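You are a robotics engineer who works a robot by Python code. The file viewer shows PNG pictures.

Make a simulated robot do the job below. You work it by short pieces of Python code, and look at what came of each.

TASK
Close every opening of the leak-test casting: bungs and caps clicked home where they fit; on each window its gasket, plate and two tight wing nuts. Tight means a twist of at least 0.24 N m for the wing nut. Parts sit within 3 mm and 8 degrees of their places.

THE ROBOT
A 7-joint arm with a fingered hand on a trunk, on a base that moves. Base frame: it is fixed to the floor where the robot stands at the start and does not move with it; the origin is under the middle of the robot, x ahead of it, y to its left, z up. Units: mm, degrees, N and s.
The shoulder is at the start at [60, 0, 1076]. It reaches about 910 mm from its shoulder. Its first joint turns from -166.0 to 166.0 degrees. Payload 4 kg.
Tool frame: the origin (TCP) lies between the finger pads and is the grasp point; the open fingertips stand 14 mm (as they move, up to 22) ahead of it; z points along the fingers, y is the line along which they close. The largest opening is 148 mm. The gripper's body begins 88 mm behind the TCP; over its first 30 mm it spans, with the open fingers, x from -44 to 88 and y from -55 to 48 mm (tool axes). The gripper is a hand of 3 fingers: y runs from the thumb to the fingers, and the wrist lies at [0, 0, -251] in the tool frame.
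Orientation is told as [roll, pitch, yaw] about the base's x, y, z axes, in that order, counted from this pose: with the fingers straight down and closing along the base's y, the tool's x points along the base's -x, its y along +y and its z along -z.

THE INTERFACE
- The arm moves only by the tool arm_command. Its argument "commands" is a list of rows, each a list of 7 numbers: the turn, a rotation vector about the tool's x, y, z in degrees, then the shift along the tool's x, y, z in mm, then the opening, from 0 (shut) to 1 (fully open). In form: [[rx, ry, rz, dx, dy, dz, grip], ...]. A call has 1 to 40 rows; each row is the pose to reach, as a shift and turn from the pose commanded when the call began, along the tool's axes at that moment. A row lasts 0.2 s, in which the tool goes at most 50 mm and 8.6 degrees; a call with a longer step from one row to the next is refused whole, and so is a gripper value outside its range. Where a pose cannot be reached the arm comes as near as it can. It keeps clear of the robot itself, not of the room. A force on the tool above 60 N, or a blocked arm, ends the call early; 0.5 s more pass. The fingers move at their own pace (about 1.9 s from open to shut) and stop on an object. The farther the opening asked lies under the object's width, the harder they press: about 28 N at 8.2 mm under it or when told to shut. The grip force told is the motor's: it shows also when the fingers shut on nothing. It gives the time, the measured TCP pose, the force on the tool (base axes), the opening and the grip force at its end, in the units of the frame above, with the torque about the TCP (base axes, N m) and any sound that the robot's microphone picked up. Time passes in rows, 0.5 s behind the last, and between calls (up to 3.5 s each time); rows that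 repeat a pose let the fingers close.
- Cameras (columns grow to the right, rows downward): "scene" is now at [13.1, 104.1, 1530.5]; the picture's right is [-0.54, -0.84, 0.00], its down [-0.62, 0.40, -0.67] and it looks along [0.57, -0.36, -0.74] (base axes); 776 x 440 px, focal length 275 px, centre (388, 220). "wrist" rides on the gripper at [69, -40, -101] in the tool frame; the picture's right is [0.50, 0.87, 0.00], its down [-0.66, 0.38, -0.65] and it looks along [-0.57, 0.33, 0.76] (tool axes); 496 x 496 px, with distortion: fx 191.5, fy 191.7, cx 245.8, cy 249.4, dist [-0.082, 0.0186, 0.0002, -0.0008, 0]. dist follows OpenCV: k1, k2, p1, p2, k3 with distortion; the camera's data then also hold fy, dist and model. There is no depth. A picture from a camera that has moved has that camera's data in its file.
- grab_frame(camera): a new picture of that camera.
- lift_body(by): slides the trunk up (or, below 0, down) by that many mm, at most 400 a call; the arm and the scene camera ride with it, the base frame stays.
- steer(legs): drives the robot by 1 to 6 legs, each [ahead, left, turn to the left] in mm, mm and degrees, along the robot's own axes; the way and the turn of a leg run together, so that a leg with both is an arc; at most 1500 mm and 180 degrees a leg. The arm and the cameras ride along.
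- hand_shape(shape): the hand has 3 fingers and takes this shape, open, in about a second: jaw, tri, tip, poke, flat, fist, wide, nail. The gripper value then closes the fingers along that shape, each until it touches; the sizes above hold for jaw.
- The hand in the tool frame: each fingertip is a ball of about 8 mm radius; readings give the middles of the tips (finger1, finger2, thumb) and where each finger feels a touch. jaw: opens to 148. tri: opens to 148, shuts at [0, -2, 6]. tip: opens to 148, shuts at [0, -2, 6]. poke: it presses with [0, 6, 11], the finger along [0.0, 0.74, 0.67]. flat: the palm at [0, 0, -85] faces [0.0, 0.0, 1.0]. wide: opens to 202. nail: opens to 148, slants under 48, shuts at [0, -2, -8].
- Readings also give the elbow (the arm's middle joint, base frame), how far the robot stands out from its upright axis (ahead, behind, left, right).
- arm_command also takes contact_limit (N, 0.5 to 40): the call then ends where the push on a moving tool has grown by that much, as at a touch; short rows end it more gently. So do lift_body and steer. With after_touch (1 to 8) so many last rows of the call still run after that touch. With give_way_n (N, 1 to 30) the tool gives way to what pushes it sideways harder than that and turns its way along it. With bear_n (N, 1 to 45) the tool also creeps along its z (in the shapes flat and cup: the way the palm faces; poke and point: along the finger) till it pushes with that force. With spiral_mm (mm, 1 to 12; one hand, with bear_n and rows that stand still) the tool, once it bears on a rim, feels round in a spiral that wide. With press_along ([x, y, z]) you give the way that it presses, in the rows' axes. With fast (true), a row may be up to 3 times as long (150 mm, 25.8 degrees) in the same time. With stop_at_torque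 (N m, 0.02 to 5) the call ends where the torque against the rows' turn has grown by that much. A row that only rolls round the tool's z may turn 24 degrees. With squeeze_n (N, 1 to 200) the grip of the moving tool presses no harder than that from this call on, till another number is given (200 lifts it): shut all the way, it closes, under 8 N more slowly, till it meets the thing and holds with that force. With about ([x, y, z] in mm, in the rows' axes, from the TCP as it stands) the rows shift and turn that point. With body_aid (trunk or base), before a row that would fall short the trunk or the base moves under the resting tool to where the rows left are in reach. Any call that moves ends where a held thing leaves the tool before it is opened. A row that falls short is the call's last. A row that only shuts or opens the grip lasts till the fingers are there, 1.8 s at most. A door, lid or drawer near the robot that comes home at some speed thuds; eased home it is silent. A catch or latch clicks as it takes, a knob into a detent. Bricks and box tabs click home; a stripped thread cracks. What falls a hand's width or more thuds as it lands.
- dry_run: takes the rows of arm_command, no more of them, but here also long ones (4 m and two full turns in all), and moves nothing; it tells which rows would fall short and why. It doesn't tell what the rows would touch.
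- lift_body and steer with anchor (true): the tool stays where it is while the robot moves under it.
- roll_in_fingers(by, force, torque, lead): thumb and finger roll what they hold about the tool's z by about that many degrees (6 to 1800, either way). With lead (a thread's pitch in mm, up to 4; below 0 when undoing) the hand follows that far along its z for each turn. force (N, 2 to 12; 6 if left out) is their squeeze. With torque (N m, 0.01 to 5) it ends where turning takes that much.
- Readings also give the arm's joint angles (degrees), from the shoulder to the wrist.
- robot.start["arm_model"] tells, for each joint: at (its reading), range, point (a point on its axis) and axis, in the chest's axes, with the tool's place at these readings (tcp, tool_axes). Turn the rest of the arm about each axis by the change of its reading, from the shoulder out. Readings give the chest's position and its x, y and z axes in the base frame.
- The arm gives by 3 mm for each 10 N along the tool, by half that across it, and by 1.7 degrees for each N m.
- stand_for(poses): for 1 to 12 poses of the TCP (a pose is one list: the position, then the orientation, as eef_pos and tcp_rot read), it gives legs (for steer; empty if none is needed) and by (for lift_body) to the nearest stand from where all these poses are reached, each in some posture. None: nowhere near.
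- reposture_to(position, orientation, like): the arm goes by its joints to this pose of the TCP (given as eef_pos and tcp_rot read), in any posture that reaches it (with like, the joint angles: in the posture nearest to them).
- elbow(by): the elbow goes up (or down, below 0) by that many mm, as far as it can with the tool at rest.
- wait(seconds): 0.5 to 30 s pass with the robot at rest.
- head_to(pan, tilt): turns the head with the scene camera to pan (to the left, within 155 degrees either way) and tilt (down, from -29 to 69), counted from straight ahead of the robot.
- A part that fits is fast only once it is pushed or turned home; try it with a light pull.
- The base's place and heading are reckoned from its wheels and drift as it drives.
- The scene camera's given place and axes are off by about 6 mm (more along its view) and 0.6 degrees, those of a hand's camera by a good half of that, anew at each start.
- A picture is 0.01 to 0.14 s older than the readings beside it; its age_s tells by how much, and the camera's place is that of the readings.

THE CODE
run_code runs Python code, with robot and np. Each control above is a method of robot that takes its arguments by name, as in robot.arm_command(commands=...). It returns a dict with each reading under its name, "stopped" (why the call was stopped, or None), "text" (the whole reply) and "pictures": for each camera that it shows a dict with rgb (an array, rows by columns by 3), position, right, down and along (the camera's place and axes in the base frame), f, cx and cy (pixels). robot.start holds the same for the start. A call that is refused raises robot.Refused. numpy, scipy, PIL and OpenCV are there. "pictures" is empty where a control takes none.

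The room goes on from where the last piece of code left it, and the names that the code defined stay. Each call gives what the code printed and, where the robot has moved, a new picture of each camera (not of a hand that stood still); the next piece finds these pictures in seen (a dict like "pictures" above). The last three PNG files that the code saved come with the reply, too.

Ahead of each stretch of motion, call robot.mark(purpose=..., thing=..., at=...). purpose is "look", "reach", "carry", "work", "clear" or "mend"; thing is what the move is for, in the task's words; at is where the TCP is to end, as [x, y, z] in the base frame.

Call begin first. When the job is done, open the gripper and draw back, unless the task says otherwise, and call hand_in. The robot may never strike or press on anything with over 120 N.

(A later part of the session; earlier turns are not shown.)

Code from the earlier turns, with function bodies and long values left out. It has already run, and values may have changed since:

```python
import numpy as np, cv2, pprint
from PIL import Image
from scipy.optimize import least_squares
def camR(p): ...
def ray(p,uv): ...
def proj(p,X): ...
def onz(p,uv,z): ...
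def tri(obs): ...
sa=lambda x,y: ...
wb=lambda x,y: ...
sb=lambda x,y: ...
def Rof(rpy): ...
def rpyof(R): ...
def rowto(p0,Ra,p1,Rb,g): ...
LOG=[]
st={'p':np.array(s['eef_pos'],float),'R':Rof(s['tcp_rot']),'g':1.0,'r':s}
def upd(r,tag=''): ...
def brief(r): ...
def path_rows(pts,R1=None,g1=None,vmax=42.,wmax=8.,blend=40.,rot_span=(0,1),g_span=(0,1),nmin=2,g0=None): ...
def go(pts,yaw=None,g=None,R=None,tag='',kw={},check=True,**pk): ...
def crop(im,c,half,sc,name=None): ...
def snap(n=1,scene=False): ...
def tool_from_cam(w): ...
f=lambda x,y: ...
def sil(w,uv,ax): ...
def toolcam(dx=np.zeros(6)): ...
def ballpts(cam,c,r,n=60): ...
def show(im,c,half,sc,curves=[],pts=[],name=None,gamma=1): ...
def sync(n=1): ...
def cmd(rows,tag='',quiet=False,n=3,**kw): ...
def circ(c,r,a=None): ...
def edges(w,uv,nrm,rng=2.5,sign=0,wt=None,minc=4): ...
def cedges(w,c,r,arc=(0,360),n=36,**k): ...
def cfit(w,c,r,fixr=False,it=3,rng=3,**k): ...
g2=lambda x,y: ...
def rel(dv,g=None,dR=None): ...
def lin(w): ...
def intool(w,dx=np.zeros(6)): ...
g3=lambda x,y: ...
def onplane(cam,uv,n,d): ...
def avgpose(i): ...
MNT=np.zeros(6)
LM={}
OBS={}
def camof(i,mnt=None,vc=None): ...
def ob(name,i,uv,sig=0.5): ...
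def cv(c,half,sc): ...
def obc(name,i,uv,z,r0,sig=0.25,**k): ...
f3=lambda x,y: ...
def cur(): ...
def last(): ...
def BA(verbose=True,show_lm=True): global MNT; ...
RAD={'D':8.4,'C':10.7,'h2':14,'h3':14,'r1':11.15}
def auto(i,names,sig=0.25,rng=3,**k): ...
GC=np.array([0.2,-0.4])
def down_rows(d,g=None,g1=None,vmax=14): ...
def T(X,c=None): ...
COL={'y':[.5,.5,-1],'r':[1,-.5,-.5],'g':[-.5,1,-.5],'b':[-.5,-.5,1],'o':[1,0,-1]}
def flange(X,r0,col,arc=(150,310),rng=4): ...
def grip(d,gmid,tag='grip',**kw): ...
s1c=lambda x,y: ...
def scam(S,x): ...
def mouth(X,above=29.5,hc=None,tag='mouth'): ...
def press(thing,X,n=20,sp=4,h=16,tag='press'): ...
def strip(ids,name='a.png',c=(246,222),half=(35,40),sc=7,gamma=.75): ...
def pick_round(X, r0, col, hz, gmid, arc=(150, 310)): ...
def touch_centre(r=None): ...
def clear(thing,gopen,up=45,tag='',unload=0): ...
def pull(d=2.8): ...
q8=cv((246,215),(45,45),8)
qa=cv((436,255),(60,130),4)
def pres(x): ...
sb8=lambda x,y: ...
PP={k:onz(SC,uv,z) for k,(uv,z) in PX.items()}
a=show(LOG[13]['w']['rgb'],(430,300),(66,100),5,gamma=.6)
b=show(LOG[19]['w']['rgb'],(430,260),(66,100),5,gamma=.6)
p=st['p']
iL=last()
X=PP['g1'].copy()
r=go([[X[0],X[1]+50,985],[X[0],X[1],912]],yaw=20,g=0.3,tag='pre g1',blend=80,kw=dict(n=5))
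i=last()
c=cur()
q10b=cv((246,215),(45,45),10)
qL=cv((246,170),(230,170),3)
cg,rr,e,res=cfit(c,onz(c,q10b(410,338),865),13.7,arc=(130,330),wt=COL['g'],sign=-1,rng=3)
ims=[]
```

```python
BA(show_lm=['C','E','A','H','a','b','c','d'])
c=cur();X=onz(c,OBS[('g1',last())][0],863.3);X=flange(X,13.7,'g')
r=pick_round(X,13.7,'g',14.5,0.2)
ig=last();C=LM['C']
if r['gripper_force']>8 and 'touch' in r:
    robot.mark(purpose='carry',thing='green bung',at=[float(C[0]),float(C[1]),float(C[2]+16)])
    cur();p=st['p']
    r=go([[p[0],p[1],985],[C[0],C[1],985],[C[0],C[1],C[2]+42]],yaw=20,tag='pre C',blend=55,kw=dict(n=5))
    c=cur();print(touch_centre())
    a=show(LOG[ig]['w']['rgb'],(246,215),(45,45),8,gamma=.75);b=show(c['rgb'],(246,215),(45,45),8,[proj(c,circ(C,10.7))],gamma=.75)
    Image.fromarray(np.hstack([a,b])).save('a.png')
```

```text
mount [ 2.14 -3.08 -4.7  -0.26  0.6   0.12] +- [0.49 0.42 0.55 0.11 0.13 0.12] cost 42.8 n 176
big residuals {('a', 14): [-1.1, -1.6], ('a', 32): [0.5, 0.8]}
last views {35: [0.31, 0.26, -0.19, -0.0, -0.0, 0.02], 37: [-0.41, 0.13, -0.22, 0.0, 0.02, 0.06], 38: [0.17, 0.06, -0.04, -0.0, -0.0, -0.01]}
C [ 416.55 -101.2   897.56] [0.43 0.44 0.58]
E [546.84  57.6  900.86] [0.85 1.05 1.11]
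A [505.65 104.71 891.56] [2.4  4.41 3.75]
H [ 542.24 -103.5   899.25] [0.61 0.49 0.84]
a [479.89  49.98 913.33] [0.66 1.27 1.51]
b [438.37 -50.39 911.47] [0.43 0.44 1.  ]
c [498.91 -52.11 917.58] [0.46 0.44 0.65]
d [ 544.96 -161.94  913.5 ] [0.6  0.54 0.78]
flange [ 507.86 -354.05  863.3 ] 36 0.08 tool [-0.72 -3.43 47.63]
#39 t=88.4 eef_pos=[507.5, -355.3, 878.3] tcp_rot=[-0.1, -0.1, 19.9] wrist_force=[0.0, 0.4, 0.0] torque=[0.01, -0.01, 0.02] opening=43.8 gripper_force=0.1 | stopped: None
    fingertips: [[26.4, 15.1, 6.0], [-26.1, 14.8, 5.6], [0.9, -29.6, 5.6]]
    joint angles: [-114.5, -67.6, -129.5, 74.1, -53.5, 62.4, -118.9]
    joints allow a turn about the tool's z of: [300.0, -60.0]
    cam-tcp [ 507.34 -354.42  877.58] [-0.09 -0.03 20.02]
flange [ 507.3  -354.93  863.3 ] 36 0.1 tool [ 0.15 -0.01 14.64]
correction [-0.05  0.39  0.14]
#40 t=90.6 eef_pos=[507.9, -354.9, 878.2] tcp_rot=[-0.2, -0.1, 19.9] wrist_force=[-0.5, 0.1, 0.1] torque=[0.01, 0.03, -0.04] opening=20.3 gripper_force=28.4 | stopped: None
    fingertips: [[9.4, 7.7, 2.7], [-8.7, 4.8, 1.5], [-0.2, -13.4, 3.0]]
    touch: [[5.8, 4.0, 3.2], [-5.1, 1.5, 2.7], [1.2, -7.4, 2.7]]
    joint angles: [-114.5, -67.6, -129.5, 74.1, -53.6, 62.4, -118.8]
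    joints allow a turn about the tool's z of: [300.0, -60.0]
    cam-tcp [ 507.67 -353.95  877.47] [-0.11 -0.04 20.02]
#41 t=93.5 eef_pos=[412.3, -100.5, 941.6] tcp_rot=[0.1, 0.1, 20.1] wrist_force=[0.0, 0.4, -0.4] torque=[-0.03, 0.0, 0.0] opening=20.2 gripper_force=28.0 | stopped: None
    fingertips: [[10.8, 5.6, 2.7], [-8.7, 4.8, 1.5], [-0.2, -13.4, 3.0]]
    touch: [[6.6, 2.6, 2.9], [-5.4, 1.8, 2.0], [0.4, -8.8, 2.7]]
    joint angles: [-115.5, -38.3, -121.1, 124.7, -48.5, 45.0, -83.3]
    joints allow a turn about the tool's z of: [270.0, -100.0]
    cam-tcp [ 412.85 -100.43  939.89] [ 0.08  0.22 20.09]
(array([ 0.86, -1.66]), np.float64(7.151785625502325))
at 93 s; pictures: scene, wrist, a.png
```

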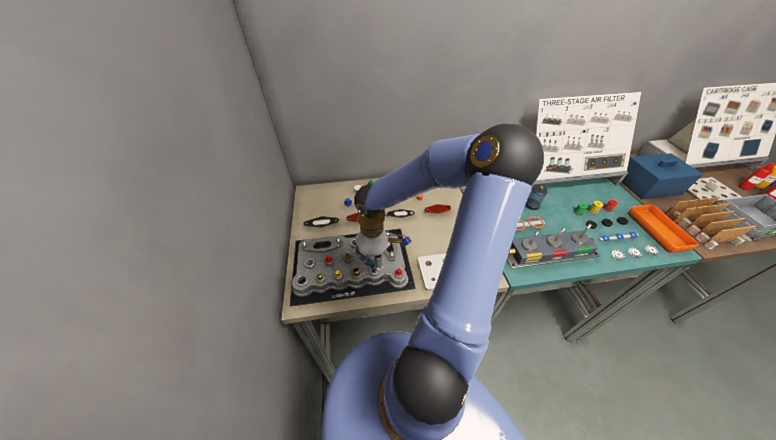

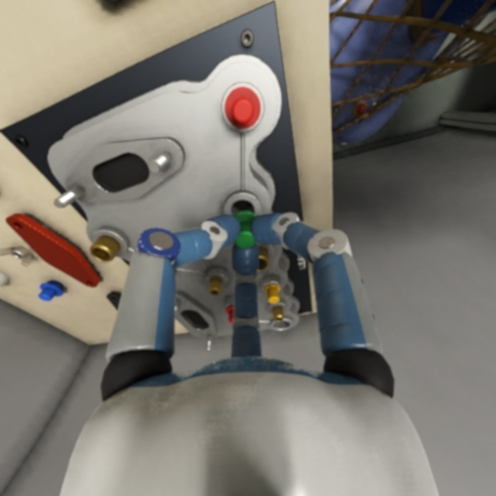

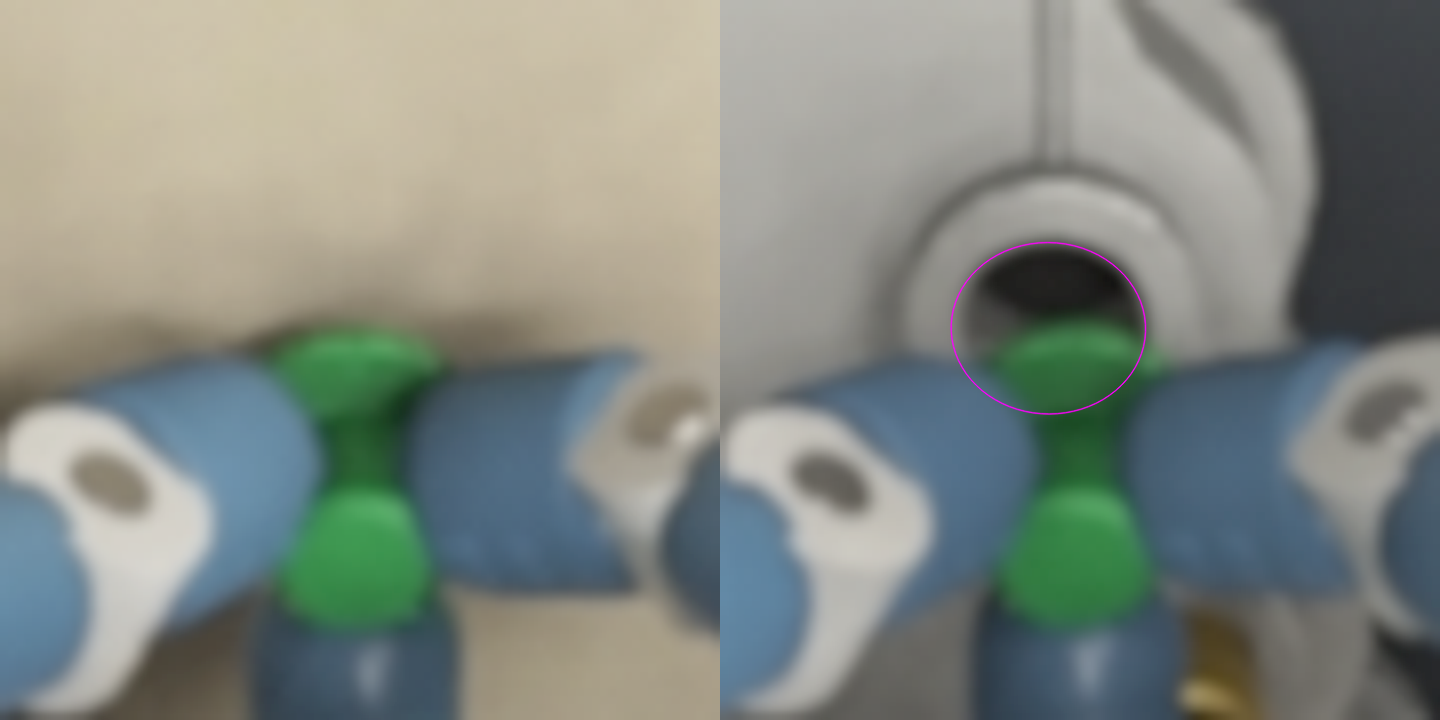

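```python
def held_flange(r0,col,z=14.5,guess=(0,0),arc=(-60,0),i=None):
    w=dict(toolcam(MNT),rgb=LOG[last() if i is None else i]['w']['rgb'])
    cc,rr,e,res=cfit(w,[guess[0],guess[1],z],r0,fixr=True,arc=arc,wt=COL[col],sign=-1,rng=3,n=16);print('held flange',cc,len(e),round(res,2));return cc
def port(name,arc=(150,310),rng=2.5):
    c=cur();yw=rpyof(c['tR'])[2]-20
    cc,rr,e,res=cfit(lin(c),LM[name],RAD[name],fixr=True,arc=(arc[0]+yw,arc[1]+yw),sign=1,rng=rng);print('port',name,cc,cc-LM[name],len(e),round(res,2));return cc
hf=held_flange(13.7,'g',guess=(0.8,-1.5));C=port('C')
hc=np.array([(hf[0]+0.86)/2,(hf[1]-1.66)/2])
r=mouth(C,above=32,hc=hc)
C2=port('C',arc=(175,285));t=T(C2);d=t[:2]-hc;print('left over',d)
def press(thing,X,n=20,sp=4,h=16,tag='press',d=(0,0)):
    robot.mark(purpose='work',thing=thing,at=[float(X[0]),float(X[1]),float(X[2]+h)])
    return cmd([[0,0,0,float(d[0]),float(d[1]),0,st['g']]]*10,tag,bear_n=n,spiral_mm=sp)
try:
    r=press('green bung',C,d=d if np.linalg.norm(d)>0.8 else (0,0))
    if 'snap' in r['text']: r=pull()
except robot.Refused as ex: print('refused',ex)
strip(range(last()-2,last()+1))
```

```text
held flange [ 0.81 -0.85 14.5 ] 16 0.11
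port C [ 415.53 -101.47  897.56] [-1.02 -0.27  0.  ] 36 0.06
shift [-3.39 -0.77 11.17]
#42 t=94.5 eef_pos=[419.8, -100.5, 930.5] tcp_rot=[0.1, 0.1, 20.1] wrist_force=[0.4, 0.2, -0.4] torque=[0.03, -0.01, -0.02] opening=20.2 gripper_force=27.4 | stopped: None
    fingertips: [[10.8, 5.6, 2.7], [-8.7, 4.8, 1.5], [-0.2, -13.4, 3.0]]
    touch: [[6.7, 3.7, 3.5], [-4.9, 2.2, 2.5], [1.5, -9.6, 2.3]]
    joint angles: [-117.6, -40.2, -123.1, 123.7, -50.6, 44.3, -81.8]
    joints allow a turn about the tool's z of: [270.0, -100.0]
    cam-tcp [ 420.   -100.82  928.82] [ 0.07  0.36 20.1 ]
port C [ 417.09 -101.49  897.56] [ 0.55 -0.29  0.  ] 36 0.04
left over [1.96 1.4 ]
#43 t=98.6 eef_pos=[417.0, -99.5, 913.9] tcp_rot=[-0.2, 0.8, 20.1] wrist_force=[-0.1, -0.5, 2.6] torque=[-0.02, 0.04, 0.01] opening=20.5 gripper_force=28.2 | stopped: stopped in row 10: it sank and bears again, or is held from two sides; the commanded pose is now the measured one
    mean force: [-0.78, -0.98, 6.02]
    fingertips: [[10.8, 5.6, 2.7], [-8.7, 4.8, 1.5], [-0.2, -13.4, 3.0]]
    touch: [[6.5, 3.4, 2.9], [-4.4, 3.6, 2.3], [0.4, -8.7, 3.2]]
    joint angles: [-119.6, -41.9, -125.5, 124.2, -53.8, 43.1, -79.0]
    joints allow a turn about the tool's z of: [260.0, -100.0]
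    the tool went since the first touch: [0.1, 0.1, -7.5]
    heard: snap
    stopped in row 10: it sank and bears again, or is held from two sides; the commanded pose is now the measured one
    cam-tcp [ 416.6  -101.05  911.81] [-0.31  0.82 20.08]
#44 t=99.4 eef_pos=[417.1, -99.3, 914.4] tcp_rot=[-0.1, 0.8, 20.0] wrist_force=[-1.4, -0.7, -4.6] torque=[-0.01, 0.02, -0.01] opening=20.2 gripper_force=28.0 | stopped: None
    mean force: [-1.28, -1.88, -5.01]
    fingertips: [[10.8, 5.6, 2.7], [-7.0, 5.8, 2.4], [-0.2, -13.4, 3.0]]
    touch: [[7.6, 3.9, 3.1], [-5.0, 2.1, 1.3], [1.4, -9.3, 3.2]]
    joint angles: [-119.6, -41.9, -125.4, 124.2, -53.7, 43.3, -79.0]
    joints allow a turn about the tool's z of: [270.0, -100.0]
    cam-tcp [ 416.62 -100.82  912.29] [-0.26  0.86 20.06]
at 99 s; pictures: scene, wrist, a.png
```

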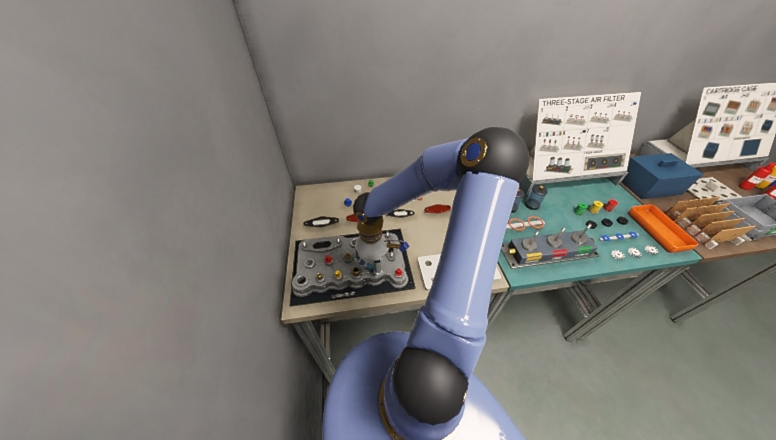

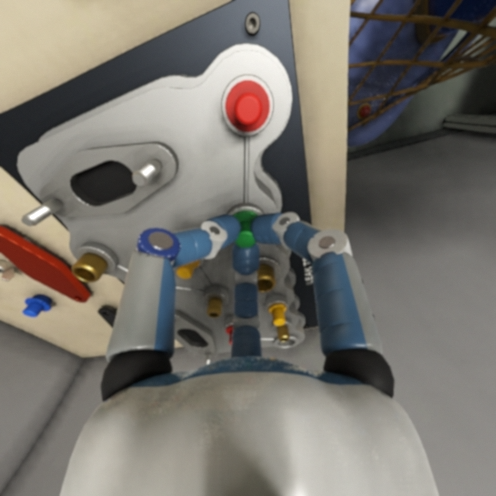

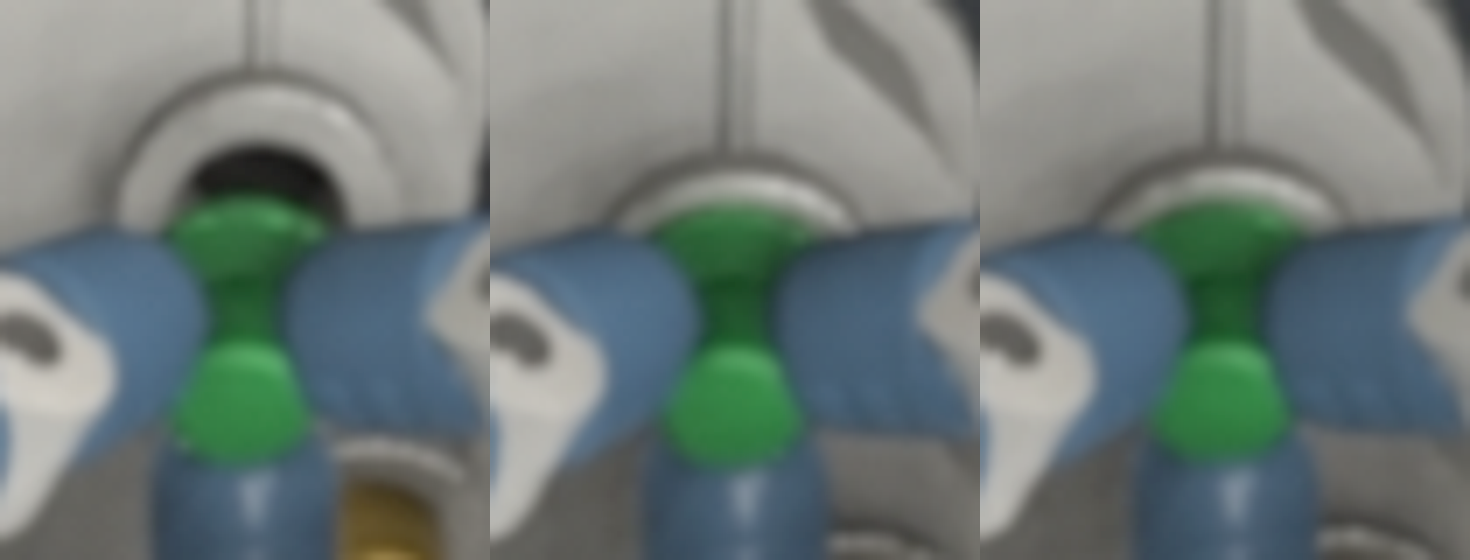

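```python
r=clear('green bung',0.3,45,'C');iC=last()
ims=[]
for j in (29,30,13,12):
    w=camof(j);uv=proj(w,PP['or1'])[0];print(j,uv.round());ims.append(show(w['rgb'],uv,(28,22),12,[proj(w,circ([*PP['or1'][:2],852],11)),proj(w,circ([*PP['or1'][:2],870],11))]))
Image.fromarray(np.vstack([np.hstack(ims[:2]),np.hstack(ims[2:])])).save('a.png')
show(LOG[iC]['w']['rgb'],(200,180),(130,110),5,name='b.png')
```

```text
#45 t=101.9 eef_pos=[416.2, -101.1, 959.2] tcp_rot=[-0.2, 0.8, 20.2] wrist_force=[-0.3, -0.6, -0.1] torque=[0.0, 0.01, 0.0] opening=44.9 gripper_force=0.1 | stopped: None
    fingertips: [[26.3, 15.5, 5.1], [-26.7, 14.4, 5.6], [0.2, -30.2, 5.7]]
    joint angles: [-113.5, -37.5, -117.4, 123.5, -47.0, 48.5, -84.1]
    joints allow a turn about the tool's z of: [270.0, -100.0]
    cam-tcp [ 415.71 -100.05  959.44] [-0.24  0.75 20.13]
29 [107. 193.]
30 [ 86. 212.]
13 [137. 264.]
12 [140. 262.]
at 102 s; pictures: scene, wrist, a.png, b.png
```

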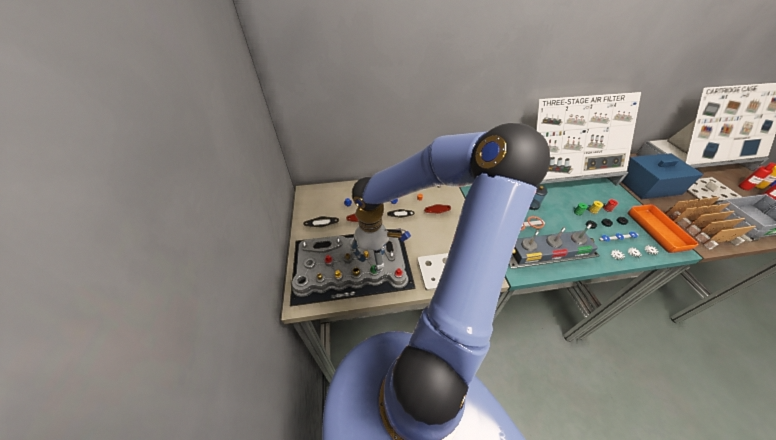

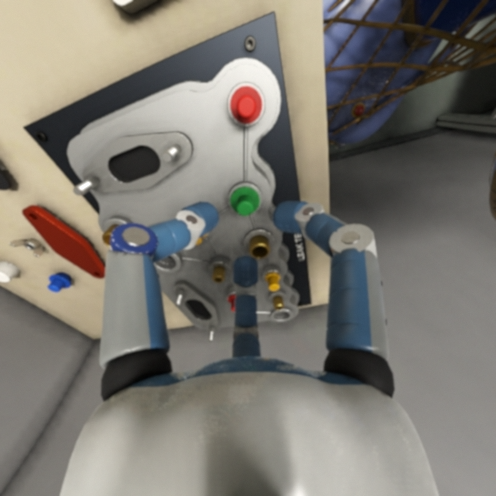

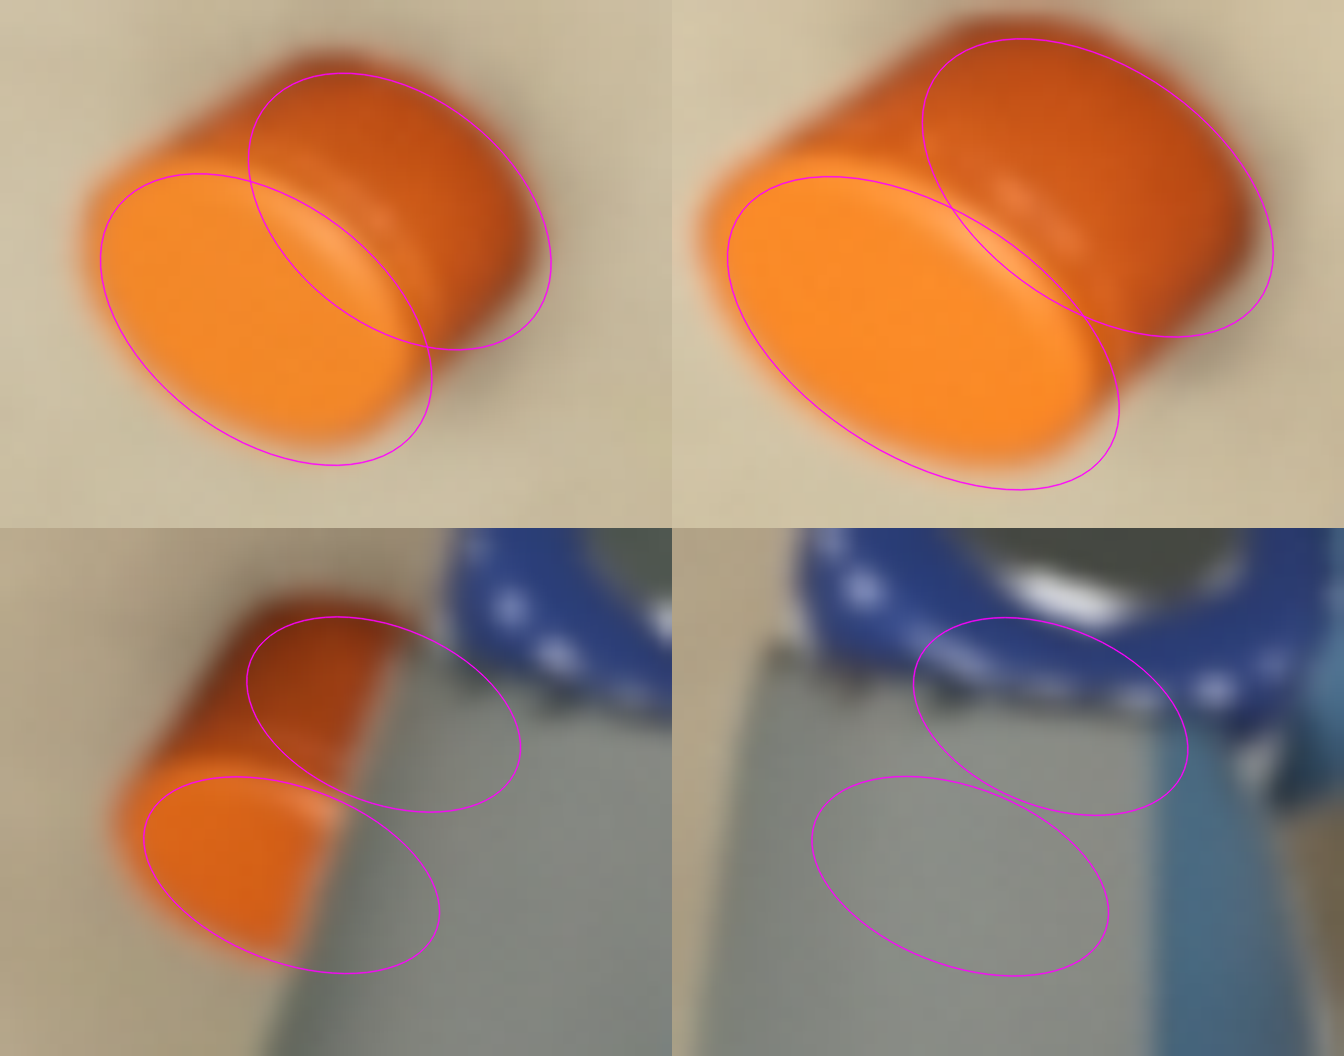

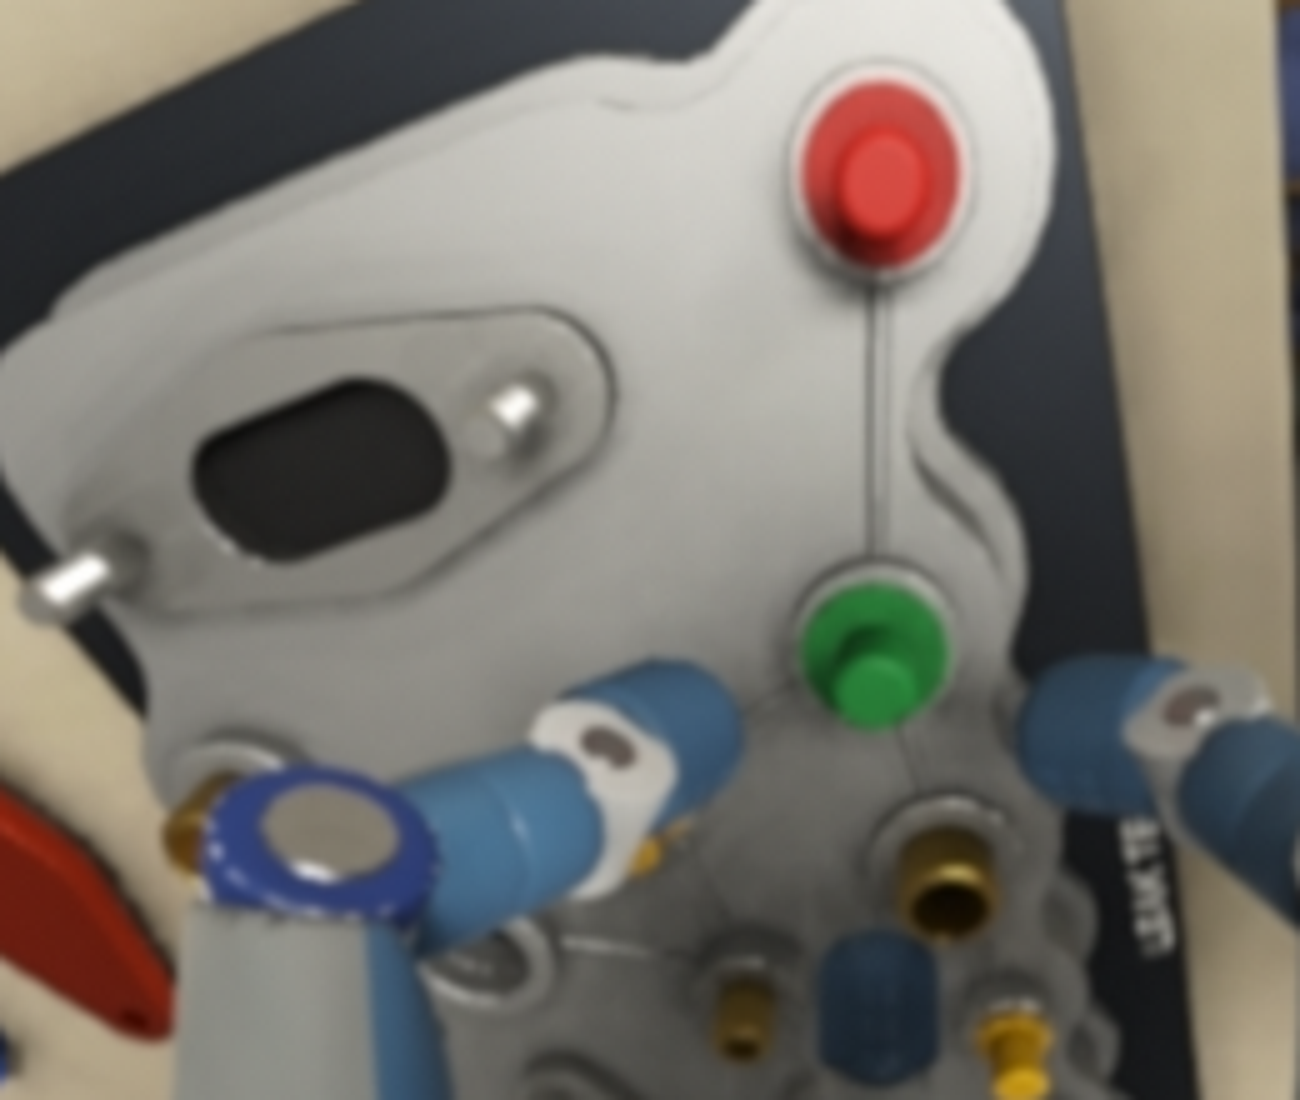

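```python
from scipy.spatial import ConvexHull
def cyl_outline(w,x,y,z0,h,r,n=48):
    a=np.linspace(0,2*np.pi,n,endpoint=False);uv=np.vstack([proj(w,circ([x,y,z0],r,a)),proj(w,circ([x,y,z0+h],r,a))])
    H=uv[ConvexHull(uv).vertices];return H
def poly_samples(H,n=48):
    Hc=np.vstack([H,H[:1]]);sl=np.r_[0,np.cumsum(np.linalg.norm(np.diff(Hc,axis=0),axis=1))];t=np.linspace(0,sl[-1],n,endpoint=False)
    P=np.c_[np.interp(t,sl,Hc[:,0]),np.interp(t,sl,Hc[:,1])];k=np.searchsorted(sl,t,side='right')-1
    d=Hc[k+1]-Hc[k];N=np.c_[d[:,1],-d[:,0]];N/=np.linalg.norm(N,axis=1)[:,None];N*=np.sign(np.sum(N*(P-H.mean(0)),1))[:,None];return P,N
def poly_dist(H,e):
    d=np.roll(H,-1,0)-H;N=np.c_[d[:,1],-d[:,0]];N/=np.linalg.norm(N,axis=1)[:,None];N*=np.sign(np.sum(N*(H-H.mean(0)),1))[:,None]
    return (e@N.T-np.sum(N*H,1)).max(1)
def cylfit(ws,x0,free,wt,rng=4,mask=None,minc=4):
    x=np.array(x0,float)
    for it in range(4):
        E=[]
        for w in ws:
            P,N=poly_samples(cyl_outline(w,*x))
            if mask is not None: m=mask(P);P,N=P[m],N[m]
            E.append(edges(w,P,N,rng=rng if it<2 else 1.5,sign=-1 if wt is not None else 0,wt=wt,minc=minc)[0])
        def rs(y):
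            xx=x.copy();xx[free]=y;return np.concatenate([poly_dist(cyl_outline(w,*xx),e) for w,e in zip(ws,E)])
        q=least_squares(rs,x[free],loss='soft_l1',f_scale=.3,x_scale=1,diff_step=None);x[free]=q.x
    print('cyl',x,len(q.fun),round(np.median(np.abs(q.fun)),2));return x
xo=cylfit([camof(29),camof(30)],[*PP['or1'][:2],852,18,11],[0,1,3,4],COL['o'])
X=np.array([xo[0],xo[1],852])
robot.mark(purpose='reach',thing='orange cap',at=[float(X[0]),float(X[1]),868])
cur()
r=go([[X[0],X[1]+60,965],[X[0],X[1],898]],yaw=20,g=0.3,tag='pre or1',blend=80,kw=dict(n=5))
c=cur();xo=cylfit([c],xo,[0,1],COL['o']);print(T([xo[0],xo[1],852]))
H=cyl_outline(c,*xo);show(c['rgb'],(246,215),(45,45),10,[np.vstack([H,H[:1]])],name='a.png')
show(c['rgb'],(246,170),(250,170),3,name='b.png')
```

```text
cyl [ 396.39 -478.01  852.     19.21   10.38] 96 0.15
#46 t=105.0 eef_pos=[396.8, -478.2, 899.7] tcp_rot=[0.0, 0.0, 20.3] wrist_force=[0.8, -0.2, 0.5] torque=[0.01, 0.01, -0.03] opening=44.9 gripper_force=0.0 | stopped: None
    fingertips: [[26.3, 15.5, 5.1], [-26.7, 14.4, 5.6], [0.2, -30.2, 5.7]]
    joint angles: [-98.8, -68.3, -127.1, 69.1, -53.6, 66.9, -137.3]
    joints allow a turn about the tool's z of: [310.0, -40.0]
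    cam-tcp [ 396.56 -477.16  898.04] [-0.01  0.04 20.22]
cyl [ 396.9  -478.34  852.     19.21   10.38] 45 0.33
[ 0.01 -0.69 46.87]
at 105 s; pictures: scene, wrist, a.png, b.png
```

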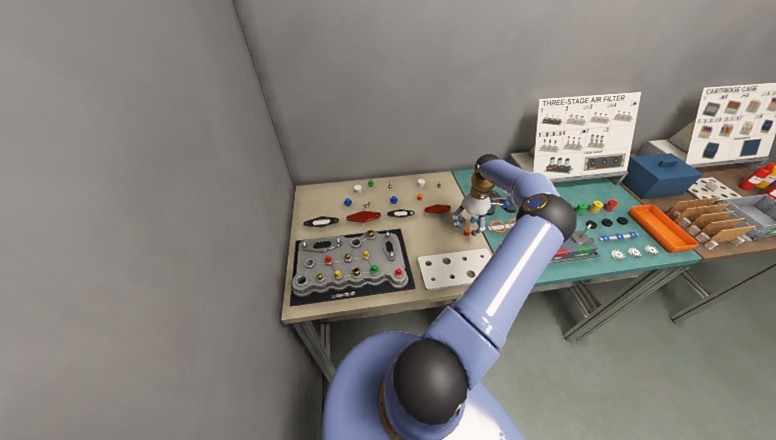

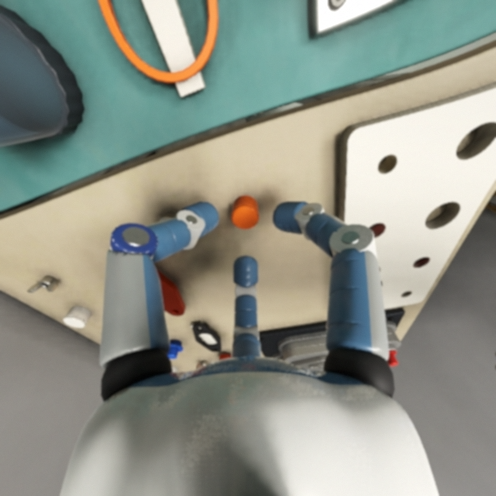

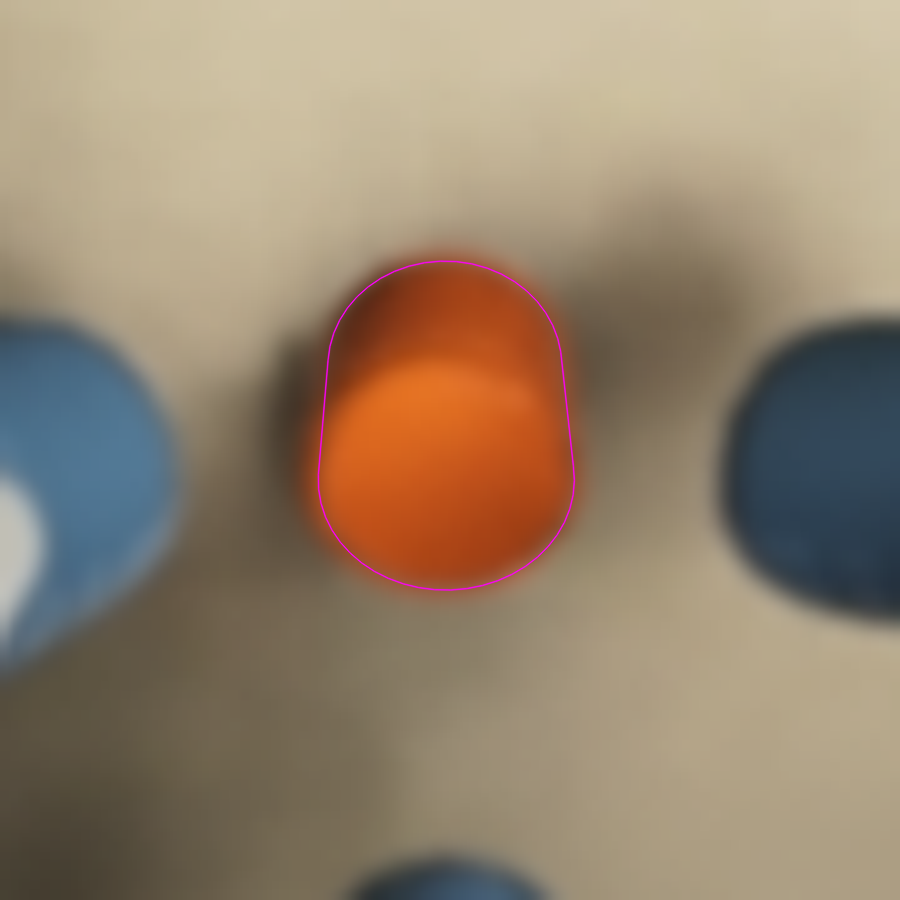

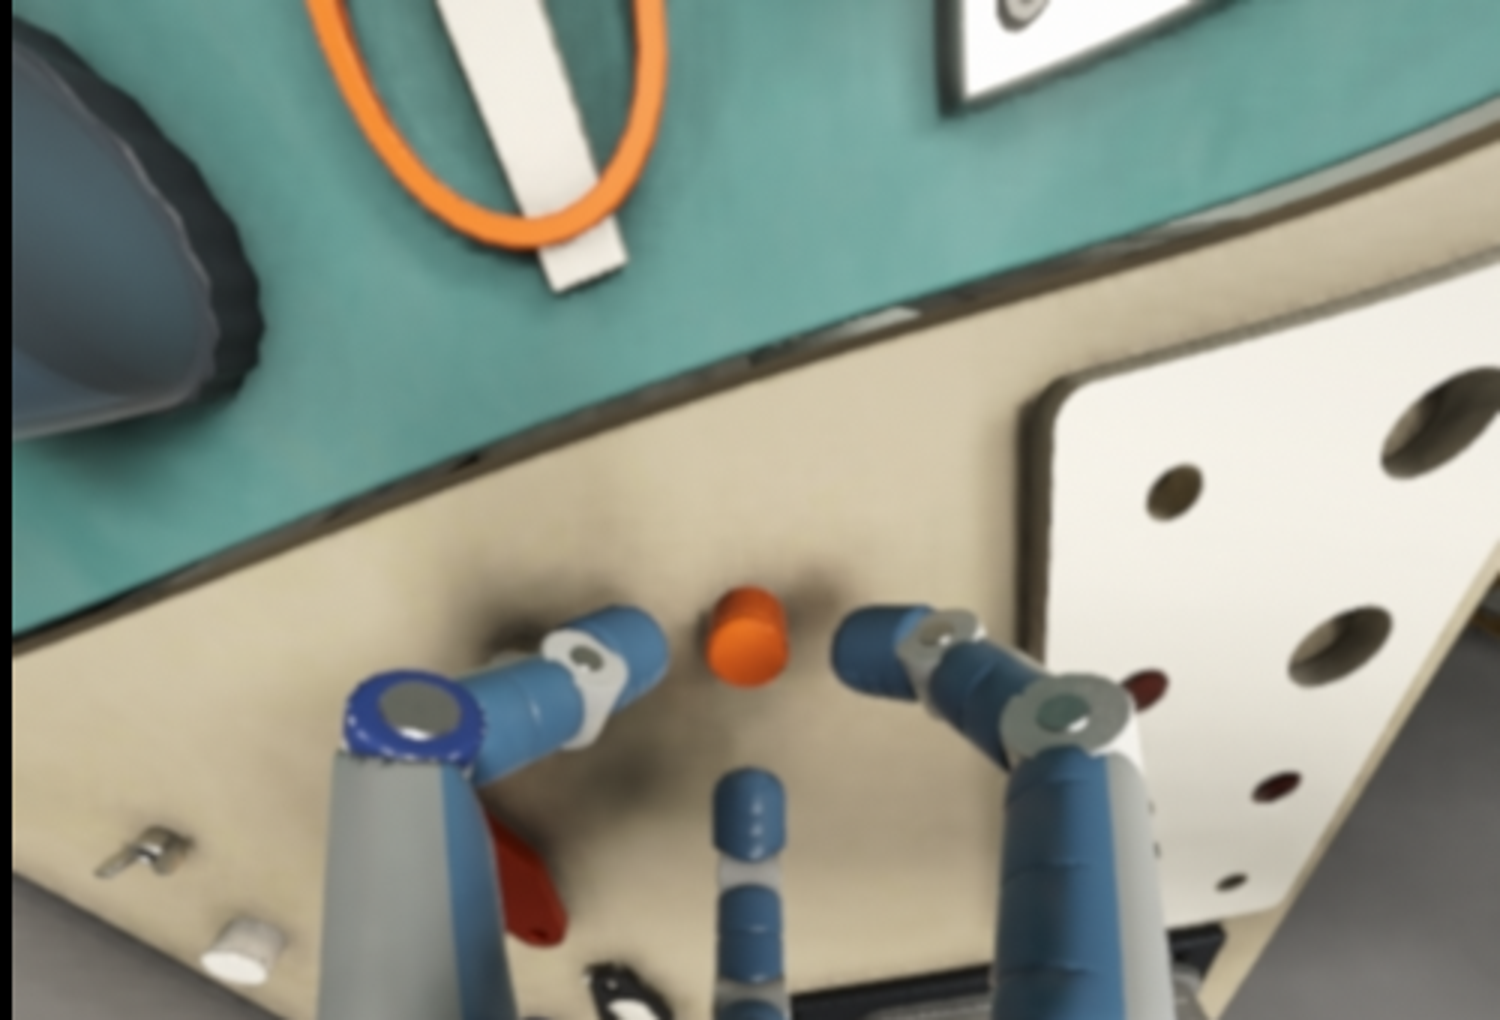

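```python
def pick_cap(x,wt,gmid,hz=16.5):
    t=T([x[0],x[1],x[2]]);cmd(down_rows([t[0]-GC[0],t[1]-GC[1],t[2]-hz]),'at cap')
    x=cylfit([cur()],x,[0,1],wt);t=T([x[0],x[1],x[2]]);d=[t[0]-GC[0],t[1]-GC[1],np.clip(t[2]-hz,-2,2)];print('correction',np.round(d,2))
    assert np.linalg.norm(d)<6
    return grip(d,gmid)
r=pick_cap(xo,COL['o'],0.23)
ig=last();A_=LM['a']
if r['gripper_force']>8 and 'touch' in r:
    robot.mark(purpose='carry',thing='orange cap',at=[float(A_[0]),float(A_[1]),float(A_[2]+2)])
    cur();p=st['p']
    r=go([[p[0],p[1],985],[A_[0],A_[1],985],[A_[0],A_[1],A_[2]+45]],yaw=20,tag='pre a',blend=55,kw=dict(n=5))
    c=cur();print(touch_centre())
    a=show(LOG[ig]['w']['rgb'],(246,215),(45,45),8,gamma=.75);b=show(c['rgb'],(246,215),(45,45),8,[proj(c,circ(A_,6.3))],gamma=.75)
    Image.fromarray(np.hstack([a,b])).save('a.png');show(c['rgb'],(246,170),(230,170),3,name='b.png')
```

```text
#47 t=106.1 eef_pos=[396.8, -479.8, 867.5] tcp_rot=[0.0, 0.0, 20.3] wrist_force=[-0.3, 0.4, 0.8] torque=[-0.02, 0.0, 0.02] opening=44.9 gripper_force=0.0 | stopped: None
    fingertips: [[26.3, 15.5, 5.1], [-26.7, 14.4, 5.6], [0.2, -30.2, 5.7]]
    joint angles: [-100.0, -70.6, -129.7, 68.4, -53.9, 64.0, -137.4]
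    joints allow a turn about the tool's z of: [310.0, -40.0]
    cam-tcp [ 397.44 -478.03  867.53] [-0.07  0.1  20.18]
cyl [ 396.54 -478.77  852.     19.21   10.38] 44 0.37
correction [ 0.28  0.74 -0.98]
#48 t=107.9 eef_pos=[397.1, -478.9, 868.5] tcp_rot=[-0.1, 0.0, 20.3] wrist_force=[0.5, -0.2, -0.3] torque=[-0.02, -0.03, 0.01] opening=19.6 gripper_force=27.6 | stopped: None
    fingertips: [[13.1, 8.4, 5.5], [-11.8, 6.3, 3.9], [-0.4, -16.9, 4.0]]
    touch: [[9.0, 6.0, 4.6], [-8.6, 3.5, 4.6], [1.1, -11.8, 4.8]]
    joint angles: [-99.8, -70.4, -129.6, 68.8, -53.9, 63.9, -137.3]
    joints allow a turn about the tool's z of: [310.0, -40.0]
    cam-tcp [ 396.41 -478.04  868.31] [-0.09  0.11 20.21]
#49 t=111.9 eef_pos=[482.0, 49.3, 962.3] tcp_rot=[0.1, 0.0, 19.6] wrist_force=[0.3, -0.6, -0.1] torque=[0.05, -0.02, -0.01] opening=19.8 gripper_force=27.9 | stopped: None
    fingertips: [[14.2, 7.0, 5.0], [-10.7, 7.3, 4.2], [-0.4, -16.9, 4.0]]
    touch: [[10.7, 4.2, 5.2], [-7.5, 4.3, 5.3], [0.7, -11.4, 5.3]]
    joint angles: [-141.8, -42.5, -121.0, 112.1, -46.3, 53.0, -65.0]
    joints allow a turn about the tool's z of: [250.0, -120.0]
    cam-tcp [481.99  50.92 962.13] [ 0.12 -0.04 19.68]
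(array([ 1.57, -0.95]), np.float64(10.482814168751197))
at 112 s; pictures: scene, wrist, a.png, b.png
```

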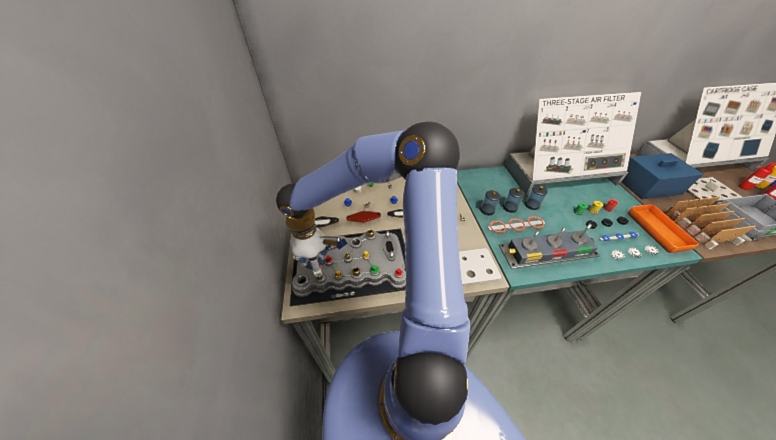

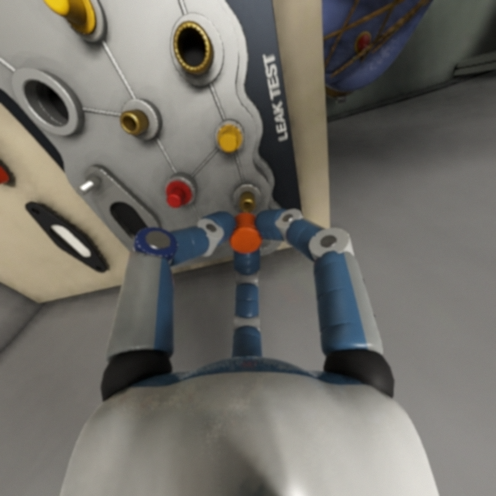

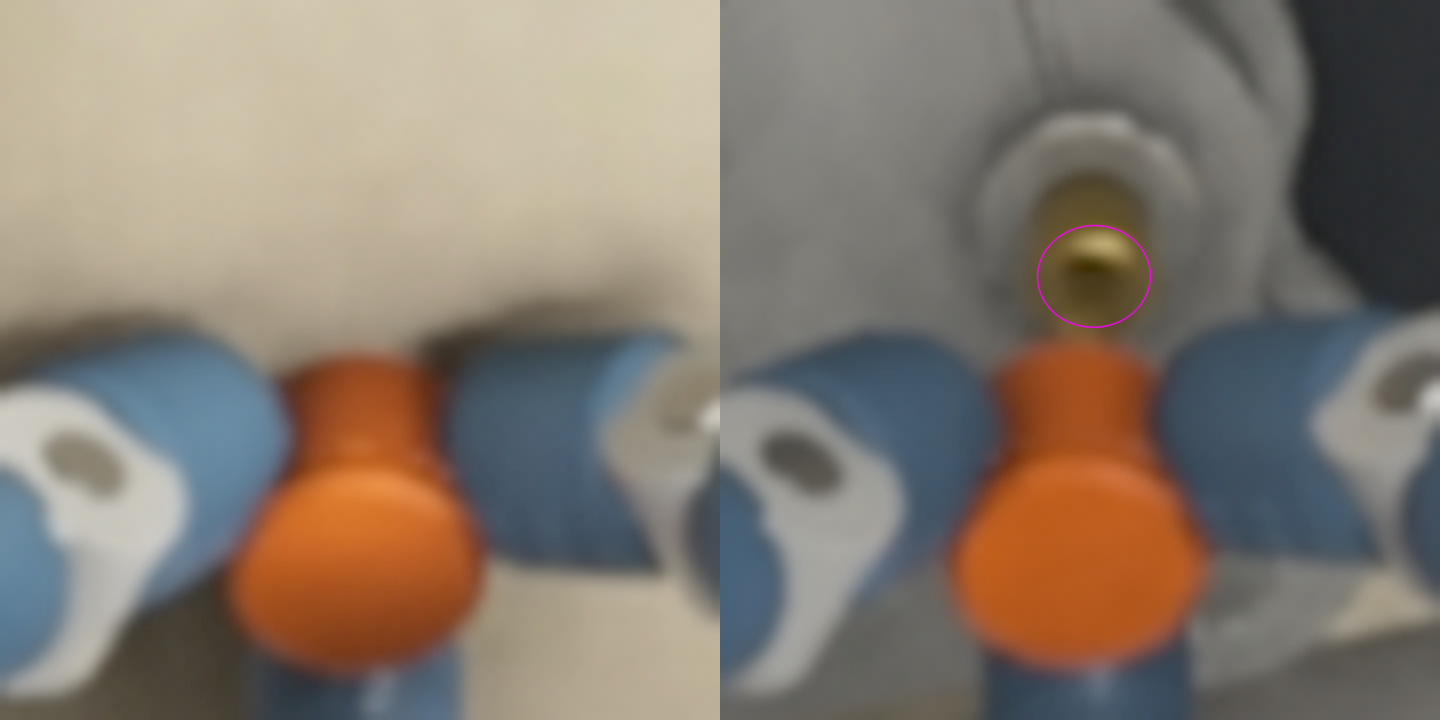

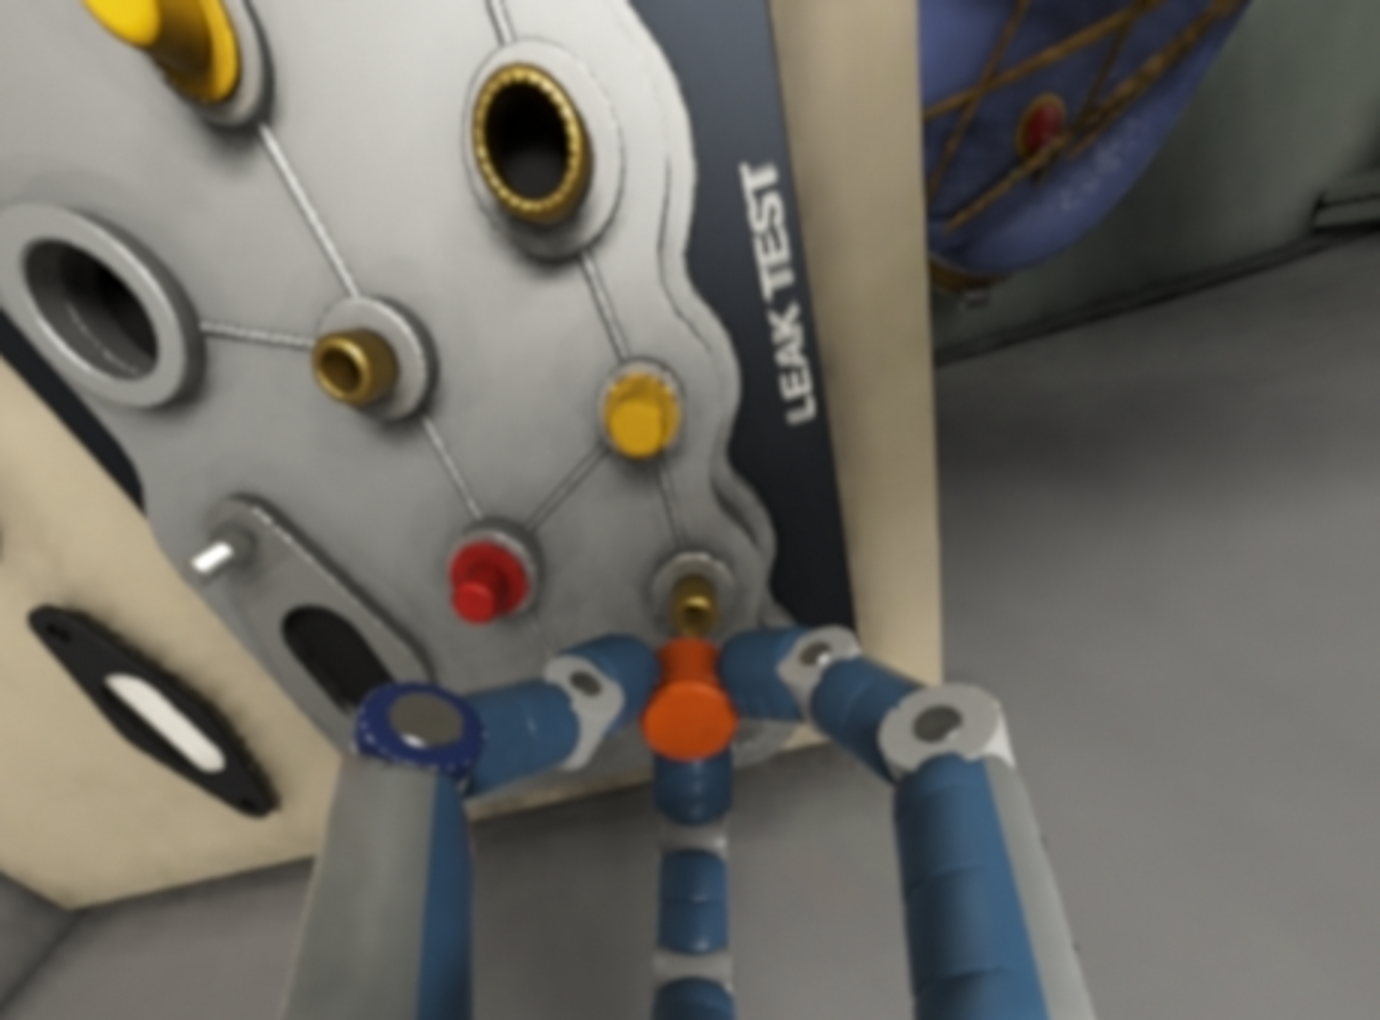

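```python
i=last();auto(i,['H']);c=cur();q49=cv((246,170),(230,170),3)
ob('c',i,q49(342,370),.35);ob('b',i,q49(527,141),.3);ob('a',i,q8(1092-720,280),.35)
BA(show_lm=['a','b','c'])
def held_cap(r0,h,wt,zb=16.5,guess=(0,0)):
    w=dict(toolcam(MNT),rgb=LOG[-1]['w']['rgb'])
    top,rr,e,res=cfit(w,[guess[0],guess[1],zb-h],r0,fixr=True,arc=(70,230),wt=wt,sign=-1,rng=3,n=24)
    bot,rr,e2,res2=cfit(w,[guess[0],guess[1],zb],r0,fixr=True,arc=(-65,5),wt=wt,sign=-1,rng=3,n=12)
    print('held top',top,round(res,2),'bottom',bot,round(res2,2));return top,bot
top,bot=held_cap(10.5,19.2,COL['o'],guess=(1,-1))
c=cur();xs=cylfit([c],[*LM['a'][:2],LM['a'][2]-16,16,6.4],[0,1,2],[.5,.5,-1],rng=2,mask=lambda P:P[:,1]<208,minc=2)
w=dict(toolcam(MNT));H=cyl_outline(c,*xs)
show(c['rgb'],(246,215),(45,45),10,[proj(w,circ(top,10.5)),proj(w,circ(bot,10.5)),np.vstack([H,H[:1]])],name='a.png',gamma=.75)
print(T(LM['a']))
```

```text
H 49 [ 0.5  -0.18  0.  ] r 13.6 36 0.14 ok
mount [ 2.17 -3.08 -4.72 -0.27  0.59  0.13] +- [0.48 0.41 0.54 0.11 0.13 0.12] cost 43.9 n 184
big residuals {('a', 14): [-1.1, -1.7], ('a', 32): [0.6, 0.8]}
last views {37: [-0.29, 0.14, -0.3, -0.0, 0.02, 0.03], 38: [0.16, 0.06, -0.04, -0.0, -0.0, -0.01], 49: [-0.48, -0.06, 0.0, 0.02, 0.02, 0.05]}
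a [480.    50.26 912.94] [0.6  0.92 1.27]
b [438.47 -50.3  911.13] [0.42 0.42 0.87]
c [499.   -52.08 917.49] [0.44 0.43 0.62]
held top [-0.15 -0.95 -2.7 ] 0.07 bottom [ 0.85 -1.47 16.5 ] 0.12
cyl [477.31  47.04 909.76  16.     6.4 ] 29 0.36
[ 1.36  0.59 49.27]
at 112 s; pictures: a.png
```

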